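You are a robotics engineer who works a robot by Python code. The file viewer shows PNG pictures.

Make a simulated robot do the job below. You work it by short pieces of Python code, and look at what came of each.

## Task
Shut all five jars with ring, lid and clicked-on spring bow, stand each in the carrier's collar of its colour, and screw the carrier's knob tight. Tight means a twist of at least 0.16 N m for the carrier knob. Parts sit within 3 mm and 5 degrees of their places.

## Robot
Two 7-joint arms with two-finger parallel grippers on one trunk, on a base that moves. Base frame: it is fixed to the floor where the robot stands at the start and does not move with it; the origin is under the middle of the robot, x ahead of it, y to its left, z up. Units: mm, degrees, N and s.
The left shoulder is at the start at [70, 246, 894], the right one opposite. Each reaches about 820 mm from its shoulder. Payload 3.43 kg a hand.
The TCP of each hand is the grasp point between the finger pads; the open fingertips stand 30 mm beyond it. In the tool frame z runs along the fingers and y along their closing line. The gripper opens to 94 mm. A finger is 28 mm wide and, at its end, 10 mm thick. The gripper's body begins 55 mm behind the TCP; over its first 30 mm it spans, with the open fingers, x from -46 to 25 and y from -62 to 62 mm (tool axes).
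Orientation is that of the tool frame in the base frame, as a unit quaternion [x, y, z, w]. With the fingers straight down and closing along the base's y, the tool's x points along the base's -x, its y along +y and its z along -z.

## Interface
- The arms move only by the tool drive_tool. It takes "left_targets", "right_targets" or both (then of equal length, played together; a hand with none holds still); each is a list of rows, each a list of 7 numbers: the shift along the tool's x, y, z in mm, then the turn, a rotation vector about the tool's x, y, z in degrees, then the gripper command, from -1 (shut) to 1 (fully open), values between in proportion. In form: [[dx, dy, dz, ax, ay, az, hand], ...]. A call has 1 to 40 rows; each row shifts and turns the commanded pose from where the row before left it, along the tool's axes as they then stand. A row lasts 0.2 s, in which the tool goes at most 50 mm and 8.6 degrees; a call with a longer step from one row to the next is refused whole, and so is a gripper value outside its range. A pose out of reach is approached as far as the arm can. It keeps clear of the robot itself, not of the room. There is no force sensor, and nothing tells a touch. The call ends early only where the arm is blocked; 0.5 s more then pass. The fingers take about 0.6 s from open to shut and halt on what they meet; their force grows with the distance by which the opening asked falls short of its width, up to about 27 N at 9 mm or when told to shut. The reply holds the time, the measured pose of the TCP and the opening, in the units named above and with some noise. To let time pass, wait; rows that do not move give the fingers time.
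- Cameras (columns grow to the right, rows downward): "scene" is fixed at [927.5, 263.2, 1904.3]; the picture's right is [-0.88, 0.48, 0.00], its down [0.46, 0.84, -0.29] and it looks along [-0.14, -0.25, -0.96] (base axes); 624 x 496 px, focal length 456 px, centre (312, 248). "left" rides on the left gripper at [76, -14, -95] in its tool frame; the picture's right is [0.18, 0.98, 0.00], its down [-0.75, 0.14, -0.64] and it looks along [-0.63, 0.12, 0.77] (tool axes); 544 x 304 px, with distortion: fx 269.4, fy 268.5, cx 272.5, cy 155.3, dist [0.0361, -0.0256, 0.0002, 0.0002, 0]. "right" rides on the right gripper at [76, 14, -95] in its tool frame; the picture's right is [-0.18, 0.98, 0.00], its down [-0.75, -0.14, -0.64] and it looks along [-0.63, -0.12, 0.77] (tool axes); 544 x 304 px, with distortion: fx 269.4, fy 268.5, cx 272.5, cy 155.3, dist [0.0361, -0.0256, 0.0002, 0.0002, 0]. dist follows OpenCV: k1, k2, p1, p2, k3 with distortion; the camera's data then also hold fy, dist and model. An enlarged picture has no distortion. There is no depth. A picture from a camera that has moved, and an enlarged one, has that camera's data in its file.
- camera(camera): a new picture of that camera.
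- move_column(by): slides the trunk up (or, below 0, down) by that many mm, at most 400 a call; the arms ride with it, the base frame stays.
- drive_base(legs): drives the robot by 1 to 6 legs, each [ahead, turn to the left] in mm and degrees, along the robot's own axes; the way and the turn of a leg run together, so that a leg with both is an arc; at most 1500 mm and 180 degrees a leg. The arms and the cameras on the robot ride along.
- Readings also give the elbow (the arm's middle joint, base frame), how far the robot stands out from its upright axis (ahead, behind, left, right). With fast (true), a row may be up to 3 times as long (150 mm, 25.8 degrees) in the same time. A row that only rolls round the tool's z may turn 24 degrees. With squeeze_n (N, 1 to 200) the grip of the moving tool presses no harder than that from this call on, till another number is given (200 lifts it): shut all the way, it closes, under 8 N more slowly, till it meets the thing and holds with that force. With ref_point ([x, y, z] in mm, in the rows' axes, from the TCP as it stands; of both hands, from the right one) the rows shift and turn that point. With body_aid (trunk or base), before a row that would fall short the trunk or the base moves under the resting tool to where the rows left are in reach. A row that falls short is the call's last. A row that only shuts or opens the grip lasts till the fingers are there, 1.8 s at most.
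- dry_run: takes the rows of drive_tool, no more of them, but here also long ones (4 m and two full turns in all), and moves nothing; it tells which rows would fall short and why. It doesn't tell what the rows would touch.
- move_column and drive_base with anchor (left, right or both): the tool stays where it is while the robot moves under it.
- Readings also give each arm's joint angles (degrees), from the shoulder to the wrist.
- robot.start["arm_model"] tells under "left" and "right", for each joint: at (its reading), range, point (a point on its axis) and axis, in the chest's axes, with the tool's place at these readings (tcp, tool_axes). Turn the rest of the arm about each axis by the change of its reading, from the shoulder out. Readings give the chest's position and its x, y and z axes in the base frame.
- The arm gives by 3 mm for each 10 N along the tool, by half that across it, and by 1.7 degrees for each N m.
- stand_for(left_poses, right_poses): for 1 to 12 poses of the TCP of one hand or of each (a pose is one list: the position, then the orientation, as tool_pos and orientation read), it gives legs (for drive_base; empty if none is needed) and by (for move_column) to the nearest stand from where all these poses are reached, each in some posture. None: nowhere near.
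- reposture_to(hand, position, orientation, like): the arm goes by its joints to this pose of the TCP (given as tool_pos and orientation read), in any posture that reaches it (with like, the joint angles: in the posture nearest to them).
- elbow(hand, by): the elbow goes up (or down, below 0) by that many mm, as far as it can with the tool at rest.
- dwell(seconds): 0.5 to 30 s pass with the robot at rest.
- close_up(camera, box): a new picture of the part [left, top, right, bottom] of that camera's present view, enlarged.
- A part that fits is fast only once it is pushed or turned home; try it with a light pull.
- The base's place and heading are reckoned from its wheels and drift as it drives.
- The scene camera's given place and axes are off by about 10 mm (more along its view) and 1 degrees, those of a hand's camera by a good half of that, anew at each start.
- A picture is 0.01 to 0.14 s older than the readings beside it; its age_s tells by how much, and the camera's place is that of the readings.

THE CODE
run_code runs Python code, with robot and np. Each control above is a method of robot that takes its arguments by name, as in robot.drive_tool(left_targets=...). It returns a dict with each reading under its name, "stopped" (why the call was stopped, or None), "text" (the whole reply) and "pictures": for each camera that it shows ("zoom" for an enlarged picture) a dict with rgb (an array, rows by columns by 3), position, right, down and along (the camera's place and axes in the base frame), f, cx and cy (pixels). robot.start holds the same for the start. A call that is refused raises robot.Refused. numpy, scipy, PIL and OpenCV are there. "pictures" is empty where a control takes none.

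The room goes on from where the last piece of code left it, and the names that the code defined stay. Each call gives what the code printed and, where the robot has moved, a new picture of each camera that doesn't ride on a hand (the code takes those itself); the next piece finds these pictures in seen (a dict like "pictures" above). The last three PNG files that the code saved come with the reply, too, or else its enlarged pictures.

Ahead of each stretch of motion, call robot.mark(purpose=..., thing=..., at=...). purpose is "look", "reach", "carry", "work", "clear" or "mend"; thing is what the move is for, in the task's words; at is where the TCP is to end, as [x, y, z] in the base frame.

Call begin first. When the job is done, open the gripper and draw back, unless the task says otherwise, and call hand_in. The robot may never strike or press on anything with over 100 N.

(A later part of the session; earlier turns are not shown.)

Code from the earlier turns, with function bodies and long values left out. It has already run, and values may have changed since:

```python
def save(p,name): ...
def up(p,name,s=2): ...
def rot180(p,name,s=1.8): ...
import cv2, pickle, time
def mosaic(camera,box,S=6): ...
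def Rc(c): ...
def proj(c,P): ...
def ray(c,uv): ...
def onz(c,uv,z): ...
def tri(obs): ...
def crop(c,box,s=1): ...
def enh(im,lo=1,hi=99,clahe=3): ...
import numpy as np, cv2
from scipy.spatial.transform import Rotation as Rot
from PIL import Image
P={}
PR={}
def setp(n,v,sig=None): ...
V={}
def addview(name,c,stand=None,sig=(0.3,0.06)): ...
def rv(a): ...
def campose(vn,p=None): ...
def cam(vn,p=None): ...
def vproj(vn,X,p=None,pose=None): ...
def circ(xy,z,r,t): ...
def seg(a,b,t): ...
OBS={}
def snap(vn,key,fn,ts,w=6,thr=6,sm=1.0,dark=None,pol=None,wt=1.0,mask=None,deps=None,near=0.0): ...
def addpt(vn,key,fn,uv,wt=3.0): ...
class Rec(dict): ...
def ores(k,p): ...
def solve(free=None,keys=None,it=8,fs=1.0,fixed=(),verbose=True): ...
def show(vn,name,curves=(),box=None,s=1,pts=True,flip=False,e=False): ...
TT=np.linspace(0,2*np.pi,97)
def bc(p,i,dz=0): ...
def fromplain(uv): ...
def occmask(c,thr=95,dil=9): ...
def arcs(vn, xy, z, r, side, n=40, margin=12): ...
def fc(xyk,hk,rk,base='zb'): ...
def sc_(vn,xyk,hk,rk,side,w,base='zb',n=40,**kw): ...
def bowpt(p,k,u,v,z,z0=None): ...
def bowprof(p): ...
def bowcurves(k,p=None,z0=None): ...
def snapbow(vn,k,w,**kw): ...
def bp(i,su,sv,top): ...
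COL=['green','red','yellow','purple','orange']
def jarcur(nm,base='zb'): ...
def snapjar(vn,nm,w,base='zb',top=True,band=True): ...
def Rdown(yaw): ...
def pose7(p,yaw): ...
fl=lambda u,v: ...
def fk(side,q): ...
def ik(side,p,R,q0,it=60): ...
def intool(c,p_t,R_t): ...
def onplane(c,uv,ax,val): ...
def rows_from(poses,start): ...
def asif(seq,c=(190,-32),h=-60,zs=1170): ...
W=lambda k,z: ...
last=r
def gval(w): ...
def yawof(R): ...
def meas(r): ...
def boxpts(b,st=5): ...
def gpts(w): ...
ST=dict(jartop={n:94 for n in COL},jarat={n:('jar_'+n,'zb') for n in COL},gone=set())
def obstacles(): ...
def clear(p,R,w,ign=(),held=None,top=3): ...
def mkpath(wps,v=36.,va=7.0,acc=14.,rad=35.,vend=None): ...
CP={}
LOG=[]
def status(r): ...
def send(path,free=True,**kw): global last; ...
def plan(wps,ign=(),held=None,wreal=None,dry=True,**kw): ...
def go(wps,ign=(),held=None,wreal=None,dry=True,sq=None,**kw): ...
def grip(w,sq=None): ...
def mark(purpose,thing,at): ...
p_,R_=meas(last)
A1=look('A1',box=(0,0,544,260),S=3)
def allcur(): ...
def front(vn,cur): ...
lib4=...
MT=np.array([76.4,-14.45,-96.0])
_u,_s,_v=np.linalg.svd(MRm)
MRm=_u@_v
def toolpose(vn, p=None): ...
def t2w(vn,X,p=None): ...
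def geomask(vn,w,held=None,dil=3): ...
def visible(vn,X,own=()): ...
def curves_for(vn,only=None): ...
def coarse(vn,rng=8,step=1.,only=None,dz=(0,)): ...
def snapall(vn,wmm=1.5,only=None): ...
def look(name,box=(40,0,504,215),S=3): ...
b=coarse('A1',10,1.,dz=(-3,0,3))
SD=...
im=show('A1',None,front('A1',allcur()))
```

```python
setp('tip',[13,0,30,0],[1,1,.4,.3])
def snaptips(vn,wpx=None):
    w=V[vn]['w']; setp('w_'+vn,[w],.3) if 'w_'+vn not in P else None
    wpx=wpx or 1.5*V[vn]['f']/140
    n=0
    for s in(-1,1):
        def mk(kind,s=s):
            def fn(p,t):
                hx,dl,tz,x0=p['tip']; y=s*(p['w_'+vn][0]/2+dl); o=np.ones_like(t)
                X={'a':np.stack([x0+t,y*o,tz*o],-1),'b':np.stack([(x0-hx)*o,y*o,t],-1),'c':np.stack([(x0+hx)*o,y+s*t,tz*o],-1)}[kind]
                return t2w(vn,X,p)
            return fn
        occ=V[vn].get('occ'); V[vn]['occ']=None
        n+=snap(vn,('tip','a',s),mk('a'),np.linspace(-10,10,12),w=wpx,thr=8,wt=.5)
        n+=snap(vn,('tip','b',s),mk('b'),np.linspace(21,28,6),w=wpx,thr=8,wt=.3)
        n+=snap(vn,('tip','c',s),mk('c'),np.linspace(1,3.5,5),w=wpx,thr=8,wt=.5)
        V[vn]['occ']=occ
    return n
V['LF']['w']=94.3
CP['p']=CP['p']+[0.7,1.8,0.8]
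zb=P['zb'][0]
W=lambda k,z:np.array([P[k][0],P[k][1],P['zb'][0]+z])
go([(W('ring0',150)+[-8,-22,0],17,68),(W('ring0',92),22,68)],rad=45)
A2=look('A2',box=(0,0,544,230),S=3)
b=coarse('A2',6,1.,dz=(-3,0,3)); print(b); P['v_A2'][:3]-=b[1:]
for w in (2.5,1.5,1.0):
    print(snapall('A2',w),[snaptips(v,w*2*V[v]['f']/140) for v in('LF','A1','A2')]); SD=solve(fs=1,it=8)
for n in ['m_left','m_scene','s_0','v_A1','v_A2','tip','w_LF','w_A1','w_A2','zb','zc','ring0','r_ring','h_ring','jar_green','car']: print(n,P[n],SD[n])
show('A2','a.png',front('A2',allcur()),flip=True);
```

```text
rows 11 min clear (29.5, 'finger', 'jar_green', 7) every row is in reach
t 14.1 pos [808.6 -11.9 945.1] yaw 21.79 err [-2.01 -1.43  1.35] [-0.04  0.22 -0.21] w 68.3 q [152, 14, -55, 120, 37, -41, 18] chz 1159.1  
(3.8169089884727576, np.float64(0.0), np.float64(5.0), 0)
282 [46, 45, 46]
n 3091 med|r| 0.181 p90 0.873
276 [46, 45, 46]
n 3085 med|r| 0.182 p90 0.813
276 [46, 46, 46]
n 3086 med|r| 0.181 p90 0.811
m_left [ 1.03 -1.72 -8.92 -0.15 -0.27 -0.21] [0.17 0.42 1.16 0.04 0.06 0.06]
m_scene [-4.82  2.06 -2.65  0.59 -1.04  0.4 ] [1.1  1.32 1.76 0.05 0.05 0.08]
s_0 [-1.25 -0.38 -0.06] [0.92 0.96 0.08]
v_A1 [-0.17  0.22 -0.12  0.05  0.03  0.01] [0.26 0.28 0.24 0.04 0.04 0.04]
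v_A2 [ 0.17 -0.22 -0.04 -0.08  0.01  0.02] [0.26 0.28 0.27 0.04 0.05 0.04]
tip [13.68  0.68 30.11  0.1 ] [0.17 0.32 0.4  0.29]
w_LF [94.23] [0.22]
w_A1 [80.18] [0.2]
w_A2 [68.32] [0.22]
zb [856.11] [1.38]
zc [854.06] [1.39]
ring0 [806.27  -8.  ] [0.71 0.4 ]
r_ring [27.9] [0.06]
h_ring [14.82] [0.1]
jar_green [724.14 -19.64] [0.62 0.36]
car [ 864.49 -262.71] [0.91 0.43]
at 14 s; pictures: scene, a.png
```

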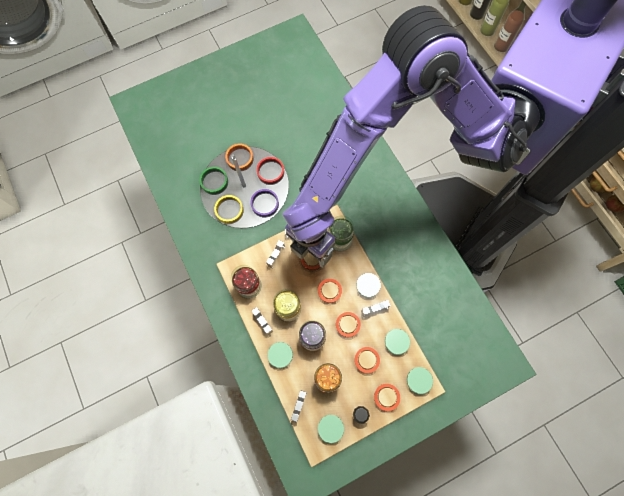

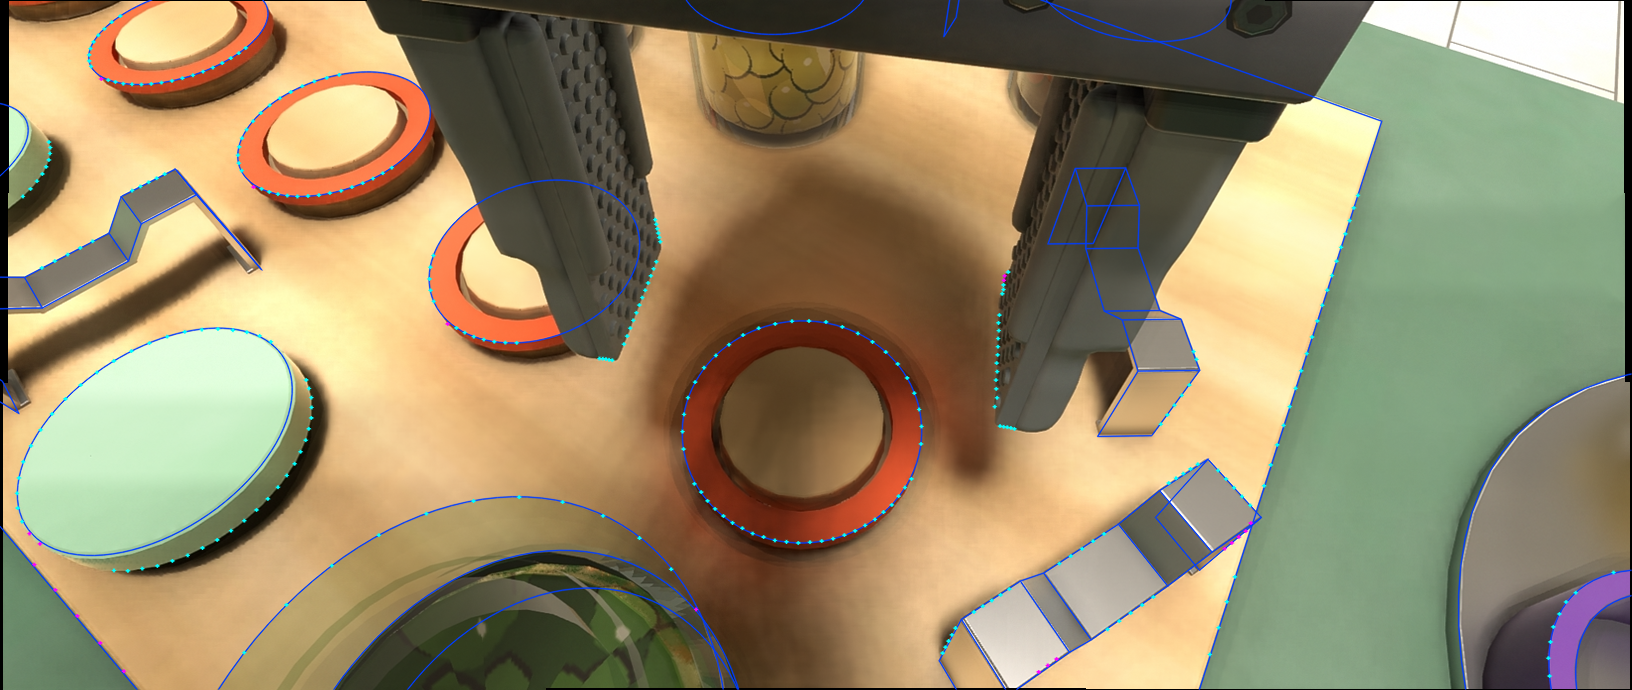

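```python
setp('h_ringb',10.8,2); setp('ri_ring',20.7,2); setp('h_sp',94.3,2); setp('r_sp',19.5,2); setp('ri_sp',17.5,2)
for it in range(2):
    for i in (2,3,4): sc_('L0','ring%d'%i,'h_ringb','r_ring','near',3,near=1,pol=None); sc_('S0','ring%d'%i,'h_ring','ri_ring','all',2.5,near=1)
    sc_('R0','ring3','h_ringb','r_ring','near',3,near=1); sc_('A2','ring2','h_ringb','r_ring','near',3,near=1); sc_('A2','ring3','h_ringb','r_ring','near',3,near=1)
    sc_('A2','ring0','h_ring','ri_ring','all',3,near=1)
    SD=solve(fs=1,it=6)
for n in ['h_ring','h_ringb','r_ring','ri_ring','h_lid','h_lidb','r_lid','r_lidb','h_fl','r_fl','bowg','m_left','zb','ring0']: print(n,P[n],SD[n])
G=mosaic('left',[250,100,430,230],4); 
G=mosaic('left',[280,0,480,100],5); 
cur=[fc('jar_'+n,h,r)(P,TT) for n in COL for h,r in[('h_sp','r_sp'),('h_sp','ri_sp'),('h_fl','r_sp')]]
a=show('L0',None,cur,box=(40,290,360,520),s=3,flip=True,e=True,pts=False); b=show('R0',None,cur,box=(1420,540,1640,680),s=4.36,flip=True,e=True,pts=False)
Image.fromarray(np.vstack([a[:,:958],b[:,:958]])).save('a.png')
a=show('S0',None,[],box=(820,500,1000,680),s=5,e=True,pts=False); b=show('S0',None,cur,box=(820,500,1000,680),s=5,e=True,pts=False)
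Image.fromarray(np.hstack([a,b])).save('b.png')
```

```text
n 3345 med|r| 0.188 p90 0.915
n 3336 med|r| 0.184 p90 0.83
h_ring [14.85] [0.1]
h_ringb [10.87] [0.11]
r_ring [27.9] [0.06]
ri_ring [21.16] [0.06]
h_lid [18.48] [0.15]
h_lidb [9.91] [0.22]
r_lid [27.41] [0.08]
r_lidb [27.91] [0.15]
h_fl [90.76] [0.22]
r_fl [27.91] [0.08]
bowg [30.89  6.83 32.62 17.5   9.72  8.  ] [0.08 0.03 0.14 0.07 0.06 0.12]
m_left [ 1.02 -1.72 -8.92 -0.15 -0.26 -0.21] [0.17 0.42 1.16 0.04 0.06 0.06]
zb [856.1] [1.38]
ring0 [806.27  -7.99] [0.71 0.39]
at 14 s; pictures: a.png, b.png
```

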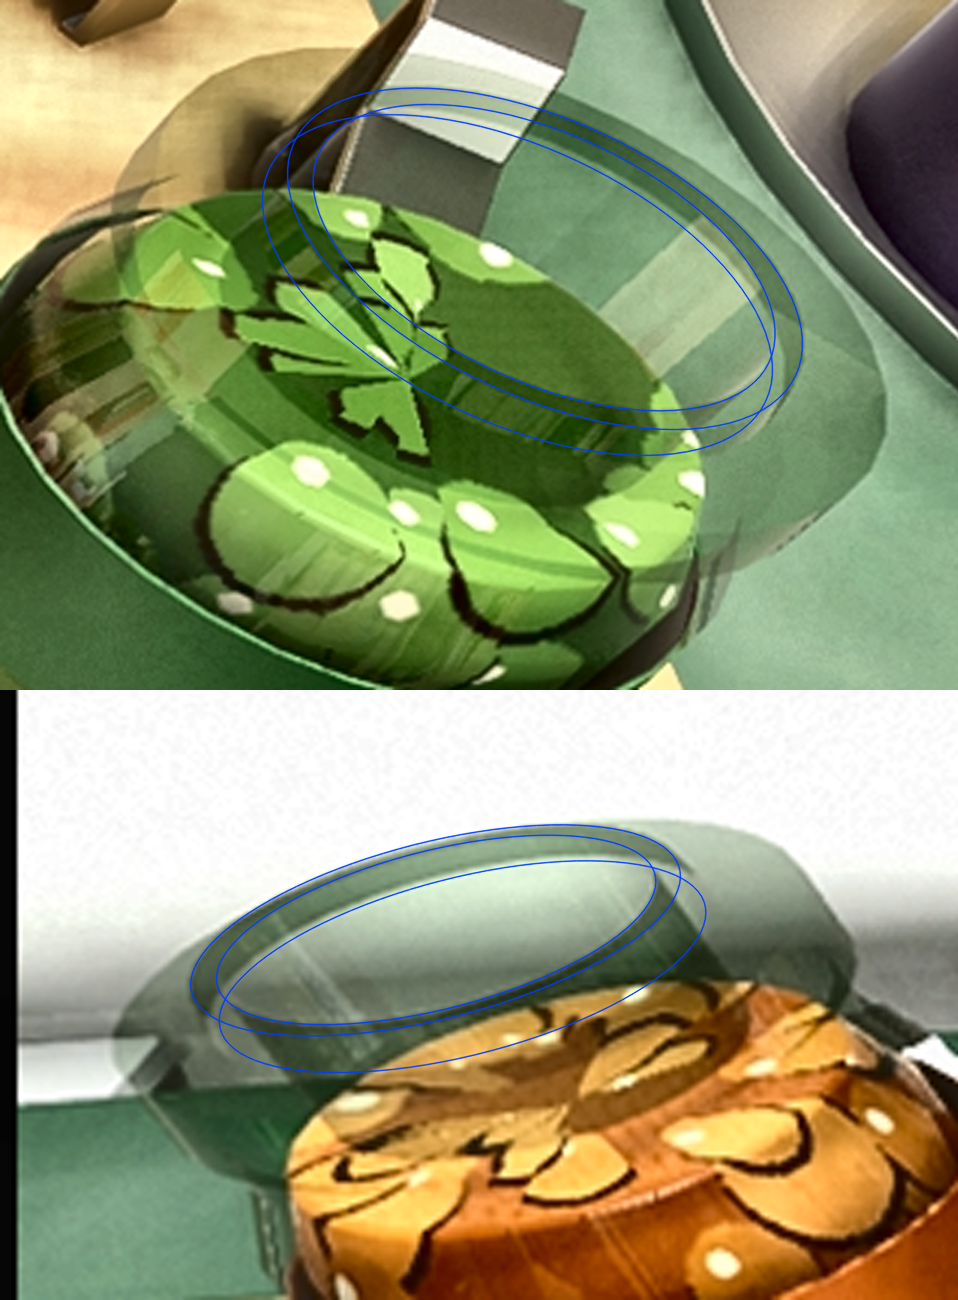

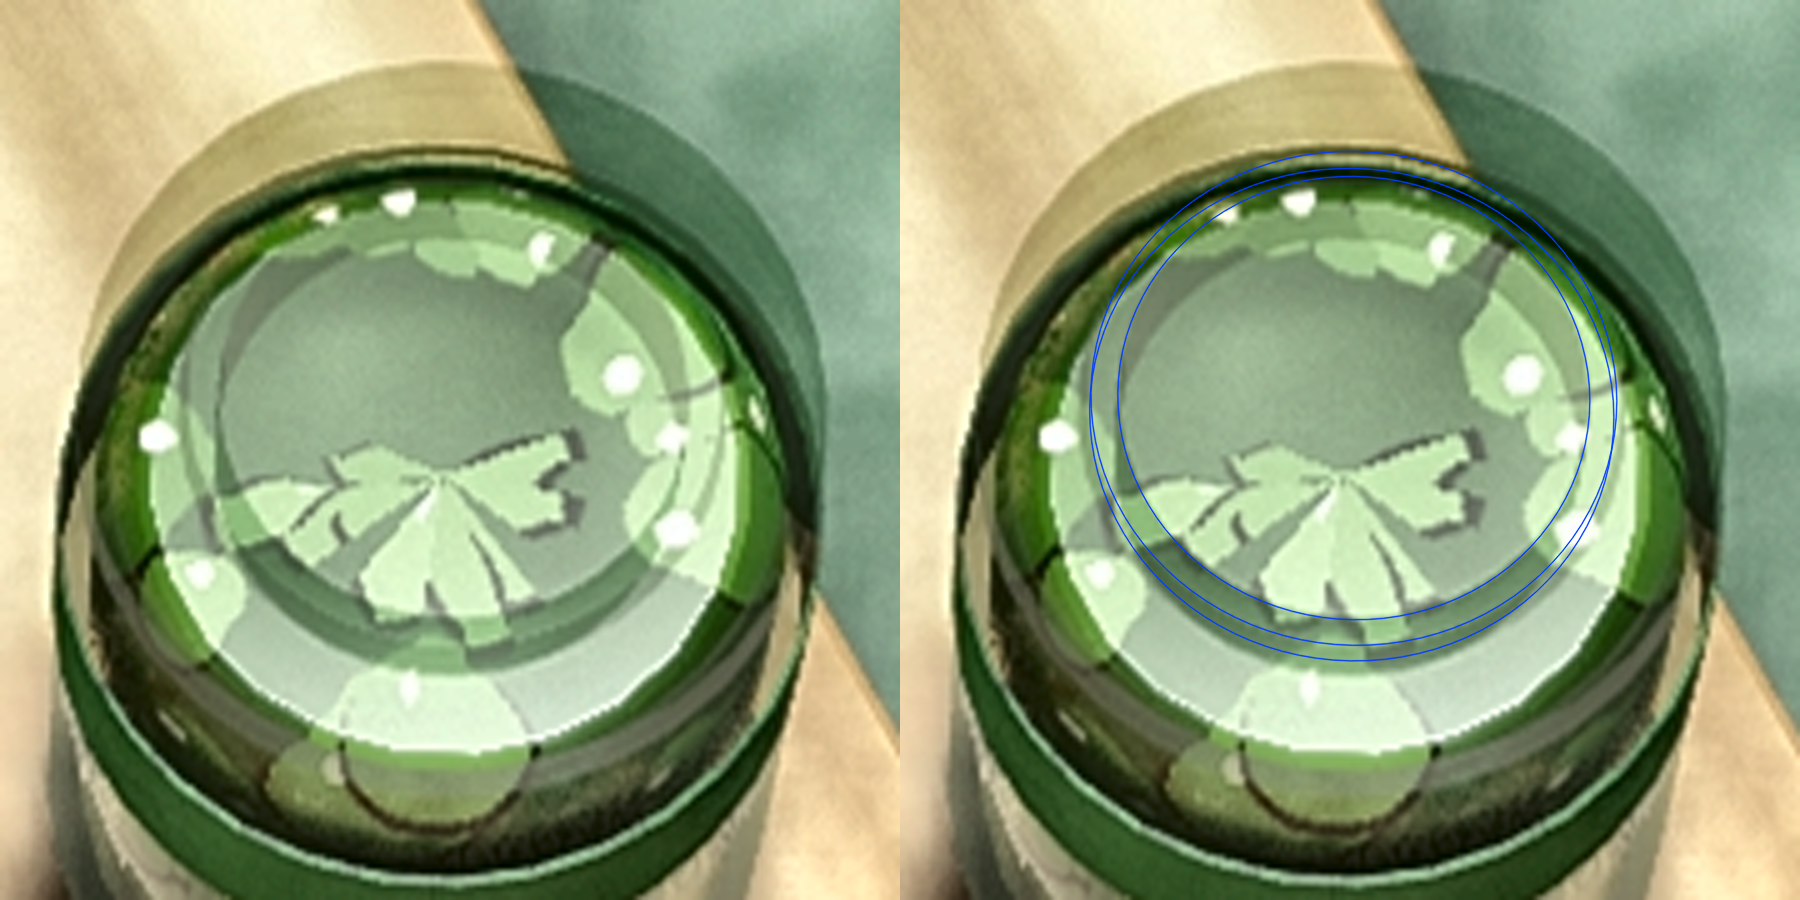

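```python
def sync(vn):
    R,t=toolpose(vn); CP.update(p=t,R=R,yaw=yawof(R))
def refit(vn,rng=3,ws=(2.0,1.2),tips=False,full=True,names=('m_left','zb')):
    b=coarse(vn,rng,.5); P['v_'+vn][:3]-=b[1:]
    for w in ws:
        n=snapall(vn,w)
        if tips: snaptips(vn)
        SD=solve(fs=1,it=5,verbose=False) if full else solve(free=['v_'+vn],keys=[k for k in OBS if k[0]==vn],fs=1,it=6,verbose=False)
    rr=np.concatenate([ores(k,P) for k in OBS if k[0]==vn])
    print(vn,'coarse',np.round(b[1:],1),'n',n,'med %.2f p90 %.2f'%(np.median(abs(rr)),np.percentile(abs(rr),90)),'v',P['v_'+vn],[(k,P[k]) for k in names])
    return SD
sync('A2')
IG=lambda i:('ring%d'%i,'peg%d'%i,'pegt%d'%i)
go([(W('ring0',66),22,68),(W('ring0',39.4),22,68)],ign=IG(0),v=25,va=5)
A3=look('A3',box=(0,0,544,230),S=3); SD=refit('A3',tips=True); R,t=toolpose('A3'); print('tool - ring',t-W('ring0',0),SD['zb'])
show('A3','a.png',front('A3',allcur()),flip=True);
```

```text
rows 5 min clear (11.8, 'finger', 'bow0.2', 4) every row is in reach
t 15.7 pos [810.2  -7.  895.7] yaw 22.26 err [3.93 0.99 0.2 ] [-0.29 -0.29  0.26] w 68.3 q [148, 22, -52, 119, 37, -32, 13] chz 1159.1  
A3 coarse [ 1.5 -0.5  0. ] n 171 med 0.24 p90 1.51 v [-0.57 -0.01 -0.3   0.04  0.07  0.03] [('m_left', array([ 1.08, -1.75, -9.19, -0.16, -0.29, -0.16])), ('zb', array([856.74]))]
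tool - ring [ 2.06  1.57 39.17] [1.16]
at 16 s; pictures: scene, a.png
```

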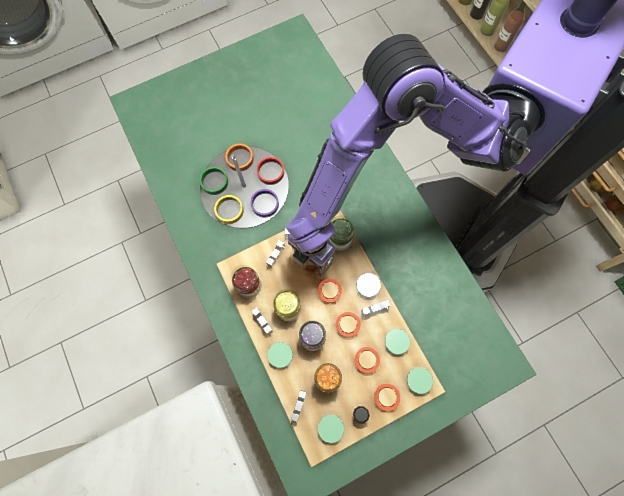

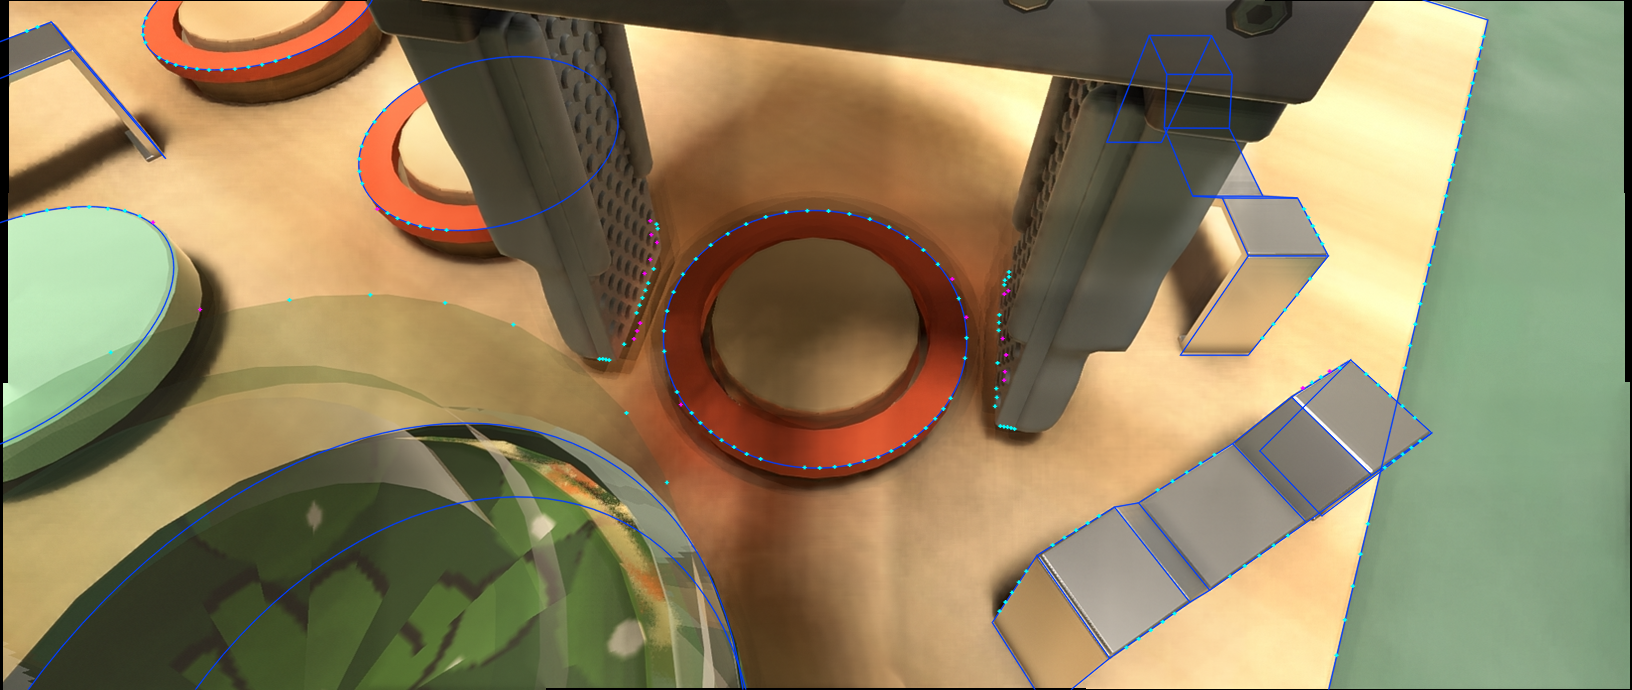

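```python
def nomtool(c):
    R=Rc(c)@MRm.T; return c['position']-R@MT,R
for vn,l in zip(('A1','A2','A3'),LOG):
    t,R=nomtool(V[vn]); R2,t2=toolpose(vn)
    print(vn,'cmd',l[0],'read',l[2],'cam',t,'BA',t2,'tilt read',np.degrees(Rot.from_matrix(Rot.from_quat(l[3]).as_matrix()@l[1].T).as_rotvec()),'cam',np.degrees(Rot.from_matrix(R@l[1].T).as_rotvec()))
print(P['ring0']); c=robot.camera(camera='left'); print(c.keys(),c['text']); print(nomtool(c['pictures']['left'])[0],c['pictures']['left']['age_s'])
print(last['text'])
```

```text
A1 cmd [ 735. -200. 1085.] read [735.7, -198.2, 1085.8] cam [ 735.57 -198.26 1085.98] BA [ 735.58 -197.94 1085.85] tilt read [-0.11  0.02 -0.04] cam [-0.1   0.03 -0.04]
A2 cmd [810.61 -10.47 943.75] read [808.6, -11.9, 945.1] cam [806.26 -10.91 943.71] BA [806.83 -11.33 943.84] tilt read [-0.04  0.22 -0.21] cam [ 0.06  0.2  -0.11]
A3 cmd [806.27  -7.99 895.5 ] read [810.2, -7.0, 895.7] cam [809.29  -6.74 896.26] BA [808.58  -6.65 895.91] tilt read [-0.29 -0.29  0.26] cam [-0.29 -0.33  0.38]
[806.52  -8.22]
dict_keys(['stopped', 'text', 'taken', 'pictures']) taken
[809.29  -6.74 896.26] 0.094
t: 15.7
left_tool_pos: [810.2, -7.0, 895.7]
left_orientation: [-0.193, 0.981, -0.003, 0.002]
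left_grip_width: 68.3
left_joint angles: [148.1, 22.0, -51.6, 119.1, 36.7, -31.6, 13.2]
left_elbow: [633.3, -45.7, 1370.5]
right_tool_pos: [226.8, -444.2, 1391.7]
right_orientation: [0.517, 0.856, 0.0, 0.0]
right_grip_width: 93.8
right_joint angles: [169.6, 22.6, 46.6, 74.7, 35.0, -147.8, 96.1]
right_elbow: [-36.7, -302.9, 1428.6]
left joints allow a turn about the tool's z of: [230.0, -180.0]
trunk travel left (down, up): [-741.0, 99.0]
robot x, y, heading: [196.3, -22.6, -62.6]
stands out: [440.0, 272.0, 600.0, 417.0]
chest position: [197.1, -20.5, 1159.1]
chest axes: [[0.4637, -0.886, -0.0001], [0.886, 0.4637, -0.0001], [0.0001, -0.0001, 1.0]]
at 16 s; pictures: none, as the robot has not moved
```

```python
def settle(verbose=True):
    out=[]
    for i in range(8):
        c=robot.camera(camera='left')['pictures']['left']; t,R=nomtool(c); out.append(t)
        if i>=2 and np.allclose(out[-1],out[-2]) and np.allclose(out[-2],out[-3]): break
        time.sleep(0.25)
    if verbose: print('settle',[np.round(o-out[-1],1).tolist() for o in out[:-2]],'final',out[-1],'err',out[-1]-CP['p'],np.degrees(Rot.from_matrix(R@CP['R'].T).as_rotvec()))
    return out[-1],R
sync('A3')
p=W('ring0',39.2)
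send([(p,22,62),(p,22,0)],squeeze_n=10); settle()
A4=look('A4',box=(150,40,400,200),S=4)
show('A4','a.png',[fc('ring0','h_ring','r_ring')(P,TT)],flip=True,s=1.3);
```

```text
t 17.6 pos [807.3  -9.2 896. ] yaw 21.90 err [ 0.78 -0.98  0.06] [ 0.25 -0.07 -0.1 ] w 53.8 q [148, 21, -51, 119, 36, -32, 14] chz 1159.1  
settle [[0.0, 0.0, 0.0]] final [806.37  -8.63 895.99] err [-0.14 -0.41  0.05] [ 0.3   0.03 -0.13]
at 18 s; pictures: scene, a.png
```

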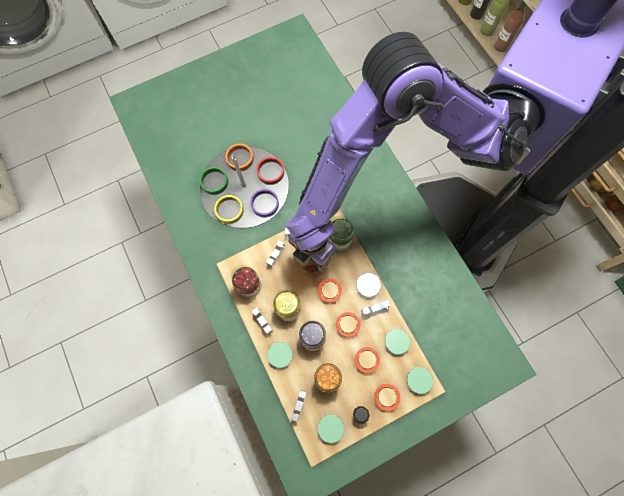

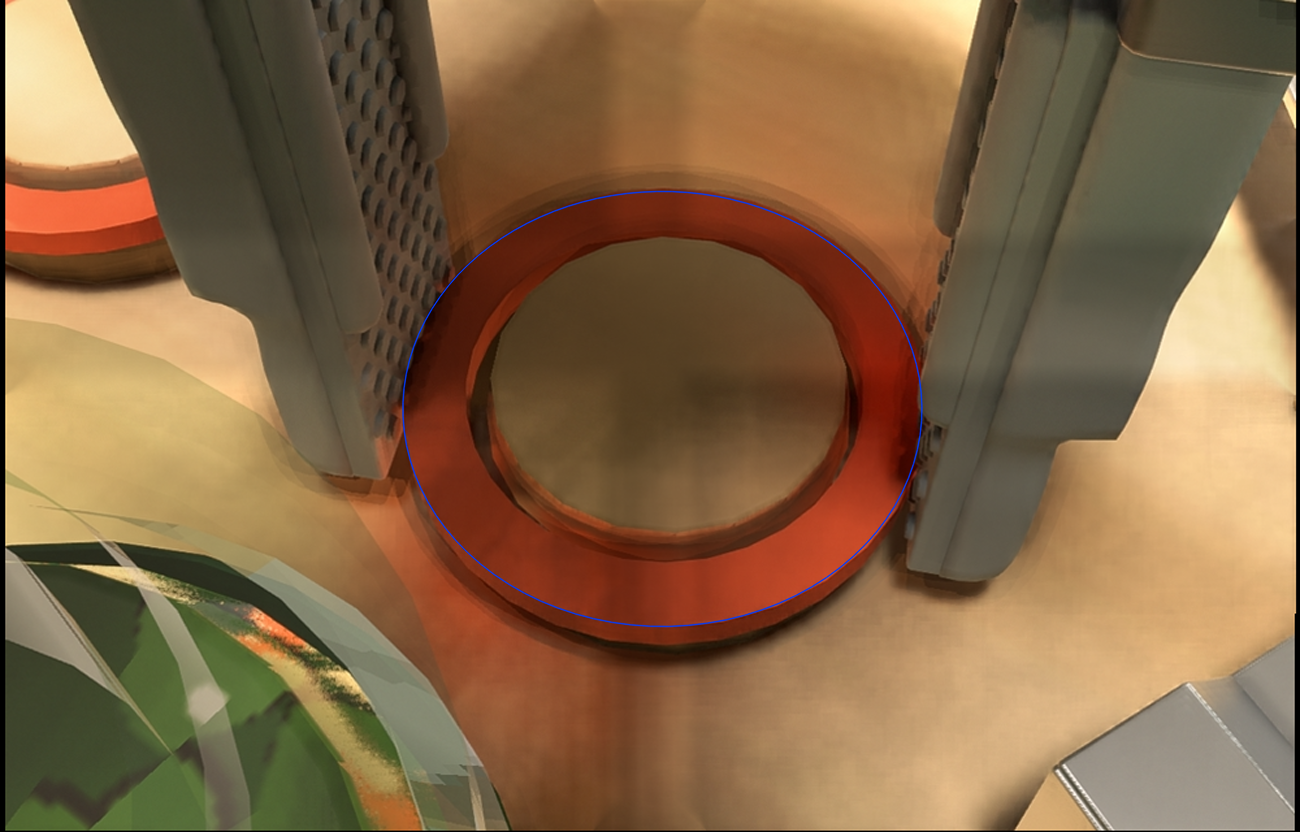

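```python
lib5=r'''
def heldfn(vn,key,dz,rk):
    def fn(p,t):
        h=p[key]; X=circ([0,0],dz(p) if callable(dz) else dz,p[rk][0],t)@rv([h[3],h[4],0]).T+h[:3]
        return t2w(vn,X,p)
    return fn
def heldarc(vn,key,r,side,n=48,m=14):
    R,t=toolpose(vn); C=R.T@(campose(vn)[1]-t); d=C[:2]-P[key][:2]; a=np.arctan2(d[1],d[0]); h=np.arccos(r/np.linalg.norm(d)); m=np.radians(m)
    ts=np.linspace(a-h+m,a+h-m,n//2) if side=='near' else np.linspace(a+h+m/2,a+2*np.pi-h-m/2,n//2) if side=='far' else np.linspace(0,2*np.pi,n,endpoint=False)
    return ts
def fitheld(vn,key,kind,ws=(2.5,1.2,.7)):
    """pose of the held ring's or lid's top face in the tool frame"""
    c=V[vn]; occ=c['occ']; c['occ']=None; sc=c['f']/140
    if kind=='ring': E=[(0,'r_ring','far'),(0,'ri_ring','far'),(0,'ri_ring','near'),(lambda p:p['h_ring'][0]-p['h_ringb'][0],'r_ring','near')]
    else: E=[(0,'r_lid','far'),(lambda p:p['h_lid'][0]-p['h_lidb'][0],'r_lidb','near')]
    ks=[]
    for w in ws:
        for j,(dz,rk,side) in enumerate(E):
            ts=heldarc(vn,key,P[rk][0],side)
            if rk!='ri_ring': ts=ts[np.abs(np.sin(ts))<.93]
            k=('held',key,j); n=snap(vn,k,heldfn(vn,key,dz,rk),ts,w=max(2,min(w,1.2 if (rk=='ri_ring' and side=='far') else 9)*sc),near=.7,thr=3)
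            if n and (vn,k) not in ks: ks.append((vn,k))
        ks=[k for k in ks if k in OBS]
        SD=solve(free=[key],keys=ks,fs=1,it=8,verbose=False)
    rr=np.concatenate([ores(k,P) for k in ks]); print(key,P[key],'sd',SD[key],'n',len(rr),'med %.2f'%np.median(abs(rr)))
    c['occ']=occ; c['heldobs']={k:OBS.pop(k) for k in ks}
    return [heldfn(vn,key,dz,rk)(P,TT) for dz,rk,_ in E]
def heldhull(z0,z1,r=29.5): return np.vstack([circ([0,0],z,r,TT[::4]) for z in (z0,z1)])
'''
open('lib5.py','w').write(lib5); exec(lib5)
for k in [k for k in OBS if k[0]=='A3' and k[1][0]=='tip']: del OBS[k]
ST['gone'].add('ring0')
mark('carry','ring',W('jar_green',120))
path,ok=plan([(W('ring0',152),22,0),(W('jar_green',152),12,0),(W('jar_green',134),12,0)],ign=IG(0),held=(28,28.4),wreal=54,rad=30); assert ok
send(path+[path[-1]]); settle()
A5=look('A5',box=(40,0,520,215),S=3.5); V['A5']['occ']=geomask('A5',54,heldhull(23,30))
setp('hr0',[0,0,24.3,0,0],[3,1,3,3,3]); cur=fitheld('A5','hr0','ring')
SD=refit('A5',names=('m_left','zb','jar_green')); cur=fitheld('A5','hr0','ring')
print('ring bottom centre - jar',t2w('A5',P['hr0'][:3]+[0,0,4])-W('jar_green',0))
show('A5','a.png',front('A5',allcur())+cur,flip=True);
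```

```text
rows 10 min clear (10.0, 'finger', 'jar_green', 9) every row is in reach
t 21.1 pos [724.5 -21.  990.5] yaw 11.93 err [ 0.06 -1.23 -0.24] [ 0.34  0.04 -0.07] w 53.8 q [159, -5, -55, 138, 44, -45, 6] chz 1159.7  
settle [[0.0, 0.0, 0.0]] final [724.23 -21.37 989.  ] err [-0.21 -1.6  -1.74] [ 0.24  0.1  -0.15]
hr0 [ 0.27 -0.05 23.28  0.34  0.13] sd [0.12 0.04 0.22 0.22 0.24] n 86 med 0.21
A5 coarse [-0.5 -1.   0. ] n 327 med 0.15 p90 0.57 v [ 0.09  0.04  0.65  0.06 -0.07  0.08] [('m_left', array([ 1.03, -1.83, -9.1 , -0.18, -0.27, -0.17])), ('zb', array([856.37])), ('jar_green', array([724.43, -19.8 ]))]
hr0 [ 0.17 -0.03 23.39  0.33  0.1 ] sd [0.12 0.04 0.22 0.22 0.24] n 86 med 0.21
ring bottom centre - jar [ -0.21  -1.24 106.  ]
at 21 s; pictures: scene, a.png
```

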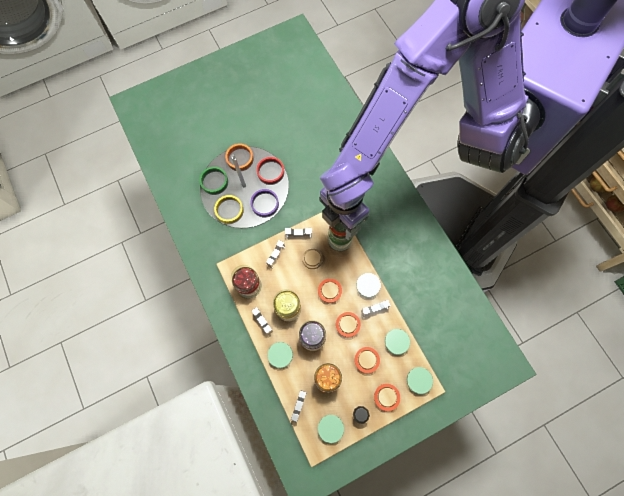

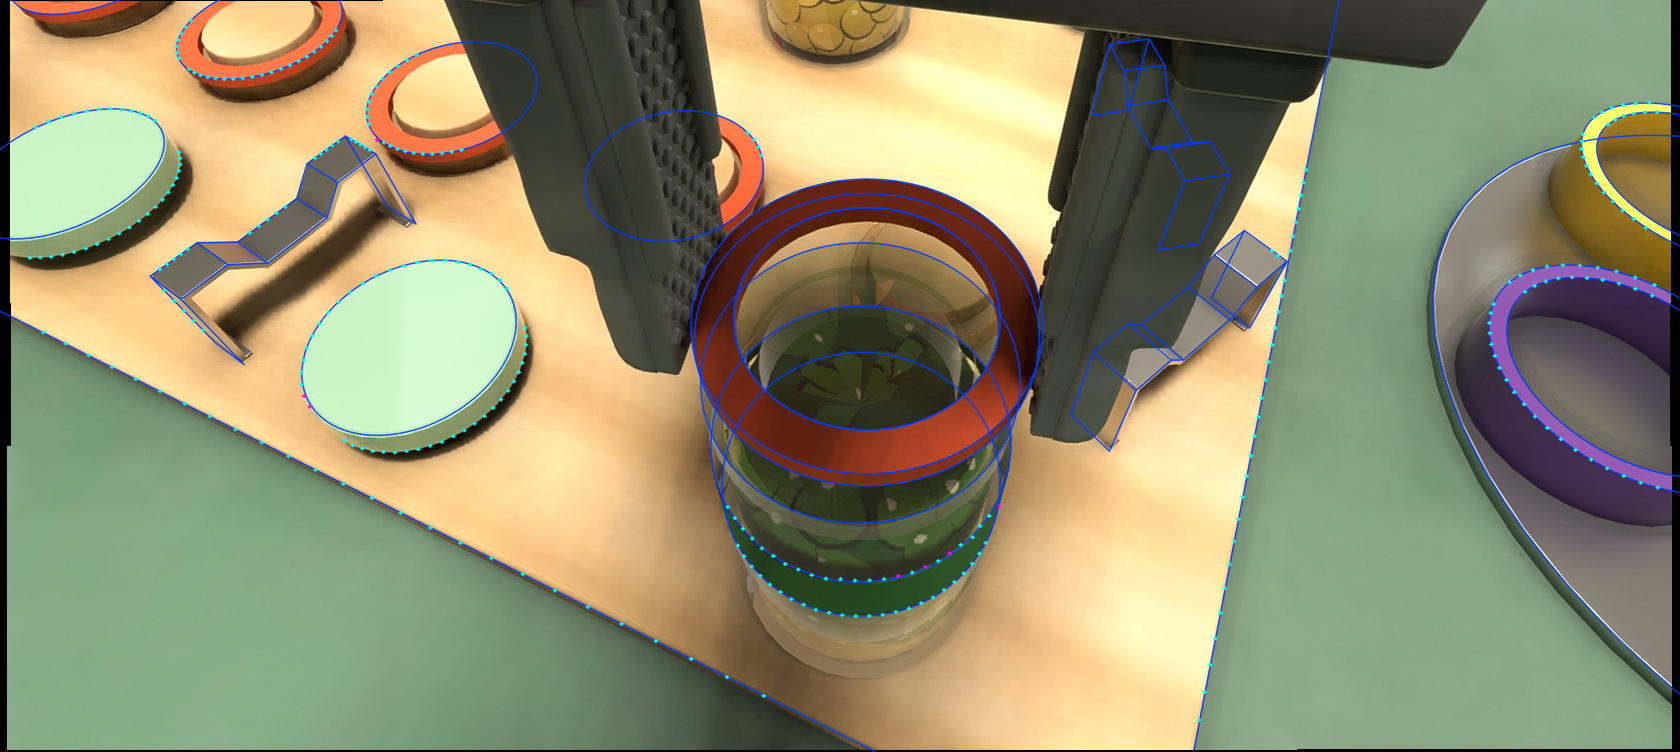

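```python
for vn in V:
    if V[vn]['name']=='left' and vn[0]=='A': PR['v_'+vn][1][:]=[.55,.55,.55,.08,.08,.08]
def look(name,box=(40,0,520,215),S=3.5,held=None):
    c=mosaic('left',list(box),S)
    c=addview(name,c,sig=(.55,.08)); c['w']=last['left_grip_width']; c['occ']=geomask(name,c['w'],held); return c
sync('A5')
def tcp_for(target,off,yaw): return np.asarray(target,float)-Rdown(yaw)@np.asarray(off,float)
off=P['hr0'][:3]+[0,0,4]
p=tcp_for(W('jar_green',92.9),off,12)
path,ok=plan([(p+[0,0,8],12,0),(p,12,0)],ign=('jar_green',),held=(28,27.4),wreal=54,v=8,va=2,acc=6); print(ok,p)
send(path+[path[-1]]); settle()
A6=look('A6',held=heldhull(22,29)); SD=refit('A6',full=False,names=())
setp('hr0b',P['hr0'],[3,1,3,3,3]); cur=fitheld('A6','hr0b','ring')
print('ring bottom centre - jar',t2w('A6',P['hr0b'][:3]+[0,0,4])-W('jar_green',0))
show('A6','a.png',[],box=(600,200,1100,680),s=2.4,flip=True,e=True);
```

```text
rows 4 min clear (66.0, 'finger', 'bow0.4', 3) every row is in reach
True [724.59 -19.74 976.67]
t 22.4 pos [725.8 -18.5 977.5] yaw 11.93 err [1.21 1.24 0.83] [-0.23 -0.02 -0.07] w 53.8 q [159, -2, -55, 138, 44, -42, 4] chz 1160.5  
settle [[0.0, 0.0, 0.0]] final [724.19 -17.79 977.82] err [-0.4   1.95  1.16] [-0.22 -0.03 -0.03]
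A6 coarse [0.  1.5 0. ] n 303 med 0.16 p90 0.62 v [ 0.27 -1.15 -0.79 -0.07 -0.03 -0.  ] []
hr0b [ 0.23 -0.02 23.33  0.47  0.12] sd [0.13 0.04 0.22 0.22 0.24] n 87 med 0.25
ring bottom centre - jar [-0.11  0.53 93.33]
at 22 s; pictures: scene, a.png
```

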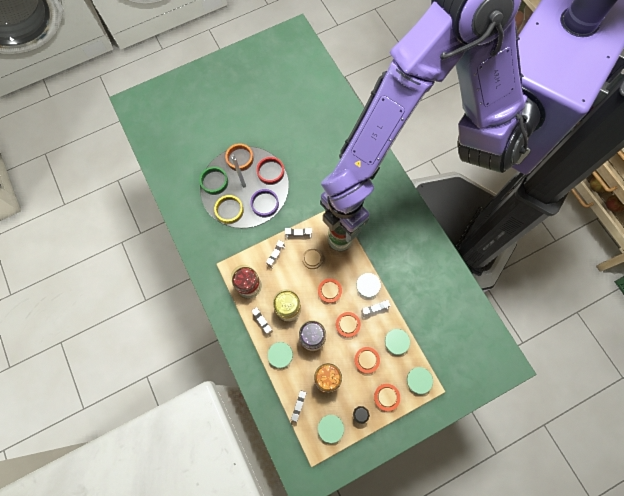

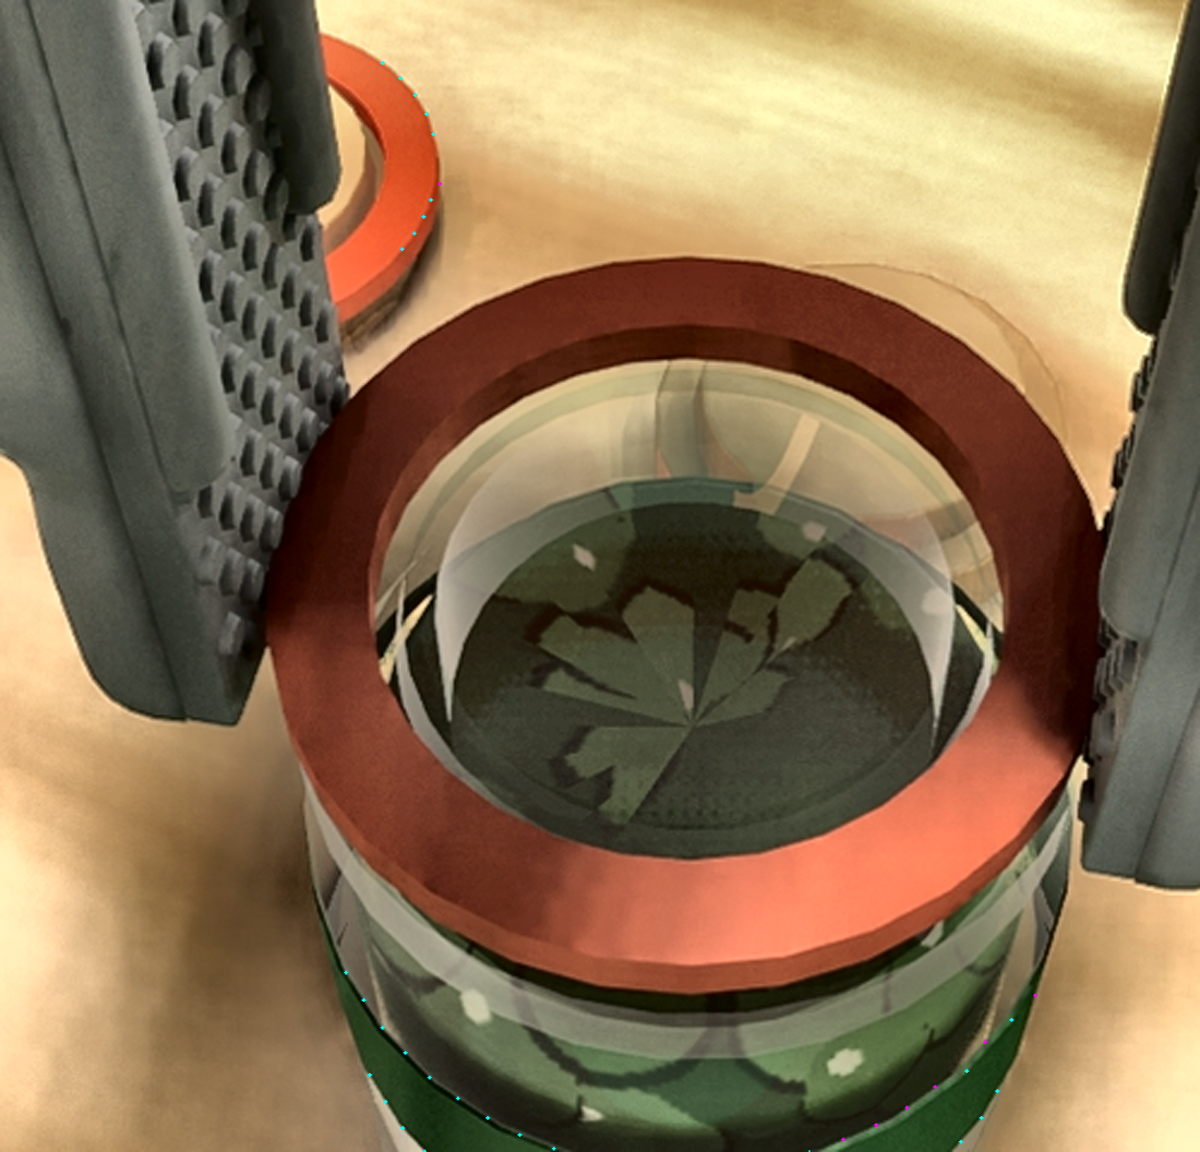

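```python
def sync(vn,g=0.3):
    R,t=toolpose(vn); e=Rot.from_matrix(R@CP['R'].T).as_rotvec(); CP.update(p=t,R=Rot.from_rotvec(g*e).as_matrix()@CP['R']); CP['yaw']=yawof(CP['R'])
def here(dz=0): return CP['p']+[0,0,dz]
def release(w,thing):
    mark('clear',thing,here(25)); 
    global last
    last=robot.drive_tool(left_targets=[[0,0,0,0,0,0,gval(w)]]); CP['w']=w
def run(wps,**kw):
    sq=kw.pop('sq',None)
    path,ok=plan(wps,**kw); assert ok,'not safe'
    return send(path,**({} if sq is None else dict(squeeze_n=sq)))
sync('A6'); ST['ringed']={'green'}
CP['w']=68; path,ok=plan([(here(30),12,68),(W('ring1',150),6,68),(W('ring1',40.2),6,68)],ign=IG(1)+('jar_green',),rad=40); assert ok
release(68,'ring'); mark('reach','ring',W('ring1',40.2)); send(path)
B1=look('B1'); SD=refit('B1'); R,t=toolpose('B1'); print('tool - ring',t-W('ring1',0))
show('B1','a.png',front('B1',allcur()),flip=True,s=.8)
def scenecrop(name,xyz,half=22,s=6,curves=(),out=None):
    uv=vproj('S0',np.array([xyz],float))[0]/6+[190,130]
    c=mosaic('scene',[uv[0]-half,uv[1]-half,uv[0]+half,uv[1]+half],s); addview(name,c)
    return show(name,out,curves,s=3)
scenecrop('Sg',W('jar_green',92),curves=[circ(P['jar_green'],P['zb'][0]+94.8,28,TT)],out='b.png');
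```

```text
rows 11 min clear (15.1, 'finger', 'ring2', 9) every row is in reach
t 25.8 pos [809.6  77.6 897.4] yaw 6.07 err [ 0.74 -1.97  0.83] [ 0.01 -0.11  0.07] w 67.9 q [152, 28, -64, 118, 39, -33, -18] chz 1160.7  
B1 coarse [0.5 0.  0. ] n 104 med 0.22 p90 1.47 v [-0.36  0.5   0.08 -0.04  0.03 -0.04] [('m_left', array([ 1.14, -1.89, -8.45, -0.18, -0.31, -0.16])), ('zb', array([856.06]))]
tool - ring [ 0.14 -1.27 40.11]
at 26 s; pictures: scene, a.png, b.png
```

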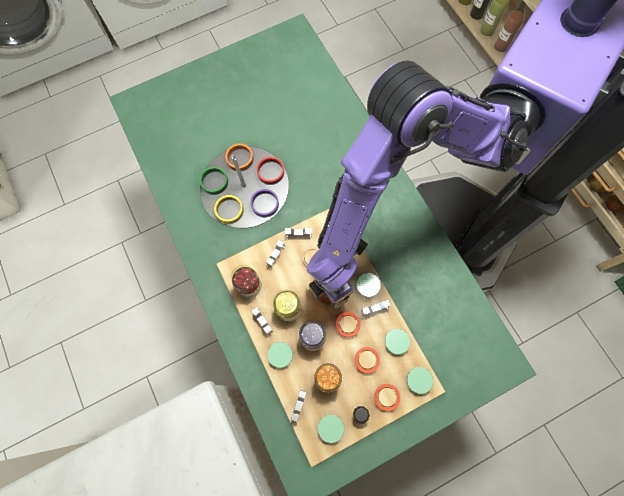

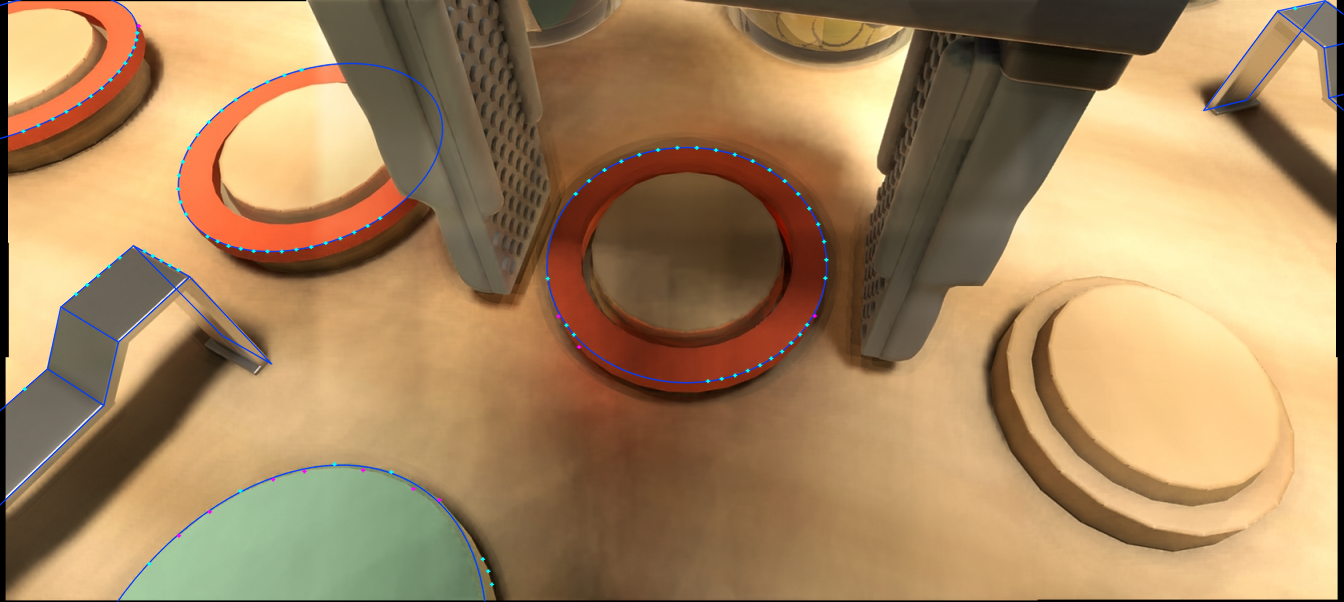

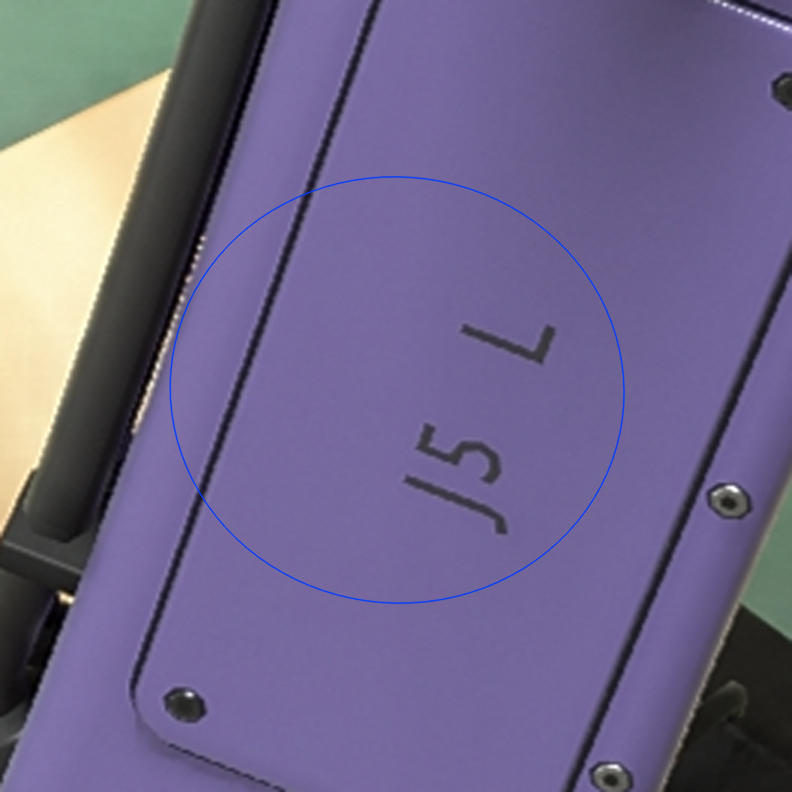

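```python
def closeon(p,yaw,sq,wmid):
    send([(np.array(p,float),yaw,wmid),(np.array(p,float),yaw,0)],squeeze_n=sq)
def ring_carry(i,col,vn,yaw0,yaw1,tag,zc=148):
    sync(vn); closeon(W('ring%d'%i,40.0),yaw0,10,62)
    assert 52<last['left_grip_width']<56
    ST['gone'].add('ring%d'%i)
    mark('carry','ring',W('jar_'+col,121))
    run([(W('ring%d'%i,zc),yaw0,0),(W('jar_'+col,zc),yaw1,0),(W('jar_'+col,133),yaw1,0)],ign=IG(i),held=(28,29),wreal=54,rad=30)
    look(tag,held=heldhull(23,30)); refit(tag,names=('m_left','zb','jar_'+col))
    k='h'+tag; setp(k,[0,0,24.5,0,0],[3,1,3,3,3]); cur=fitheld(tag,k,'ring')
    print('ring bottom centre - jar',t2w(tag,P[k][:3]+[0,0,4])-W('jar_'+col,0))
    show(tag,'a.png',front(tag,allcur())+cur,flip=True,s=.8)
ring_carry(1,'red','B1',6,-4,'B2')
```

```text
t 27.6 pos [811.4  79.2 897.4] yaw 5.73 err [ 2.17 -0.52  1.34] [ 0.    0.   -0.27] w 55.0 q [152, 28, -64, 118, 39, -33, -18] chz 1160.7  
rows 12 min clear (9.0, 'finger', 'jar_red', 11) every row is in reach
t 30.5 pos [968.7 -22.4 990.8] yaw -4.13 err [0.66 0.7  1.74] [ 0.23 -0.01 -0.13] w 55.0 q [138, 28, -55, 78, 42, -69, 8] chz 1160.2  
B2 coarse [0.  0.5 0. ] n 167 med 0.22 p90 1.27 v [ 0.16 -0.17 -0.69 -0.01  0.01 -0.04] [('m_left', array([ 1.12, -1.89, -8.34, -0.18, -0.3 , -0.16])), ('zb', array([856.17])), ('jar_red', array([967.95, -22.98]))]
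hB2 [ 0.12 -0.   25.07 -0.34 -0.22] sd [0.13 0.04 0.23 0.22 0.25] n 87 med 0.25
ring bottom centre - jar [  0.02   0.85 104.28]
at 31 s; pictures: scene, a.png
```

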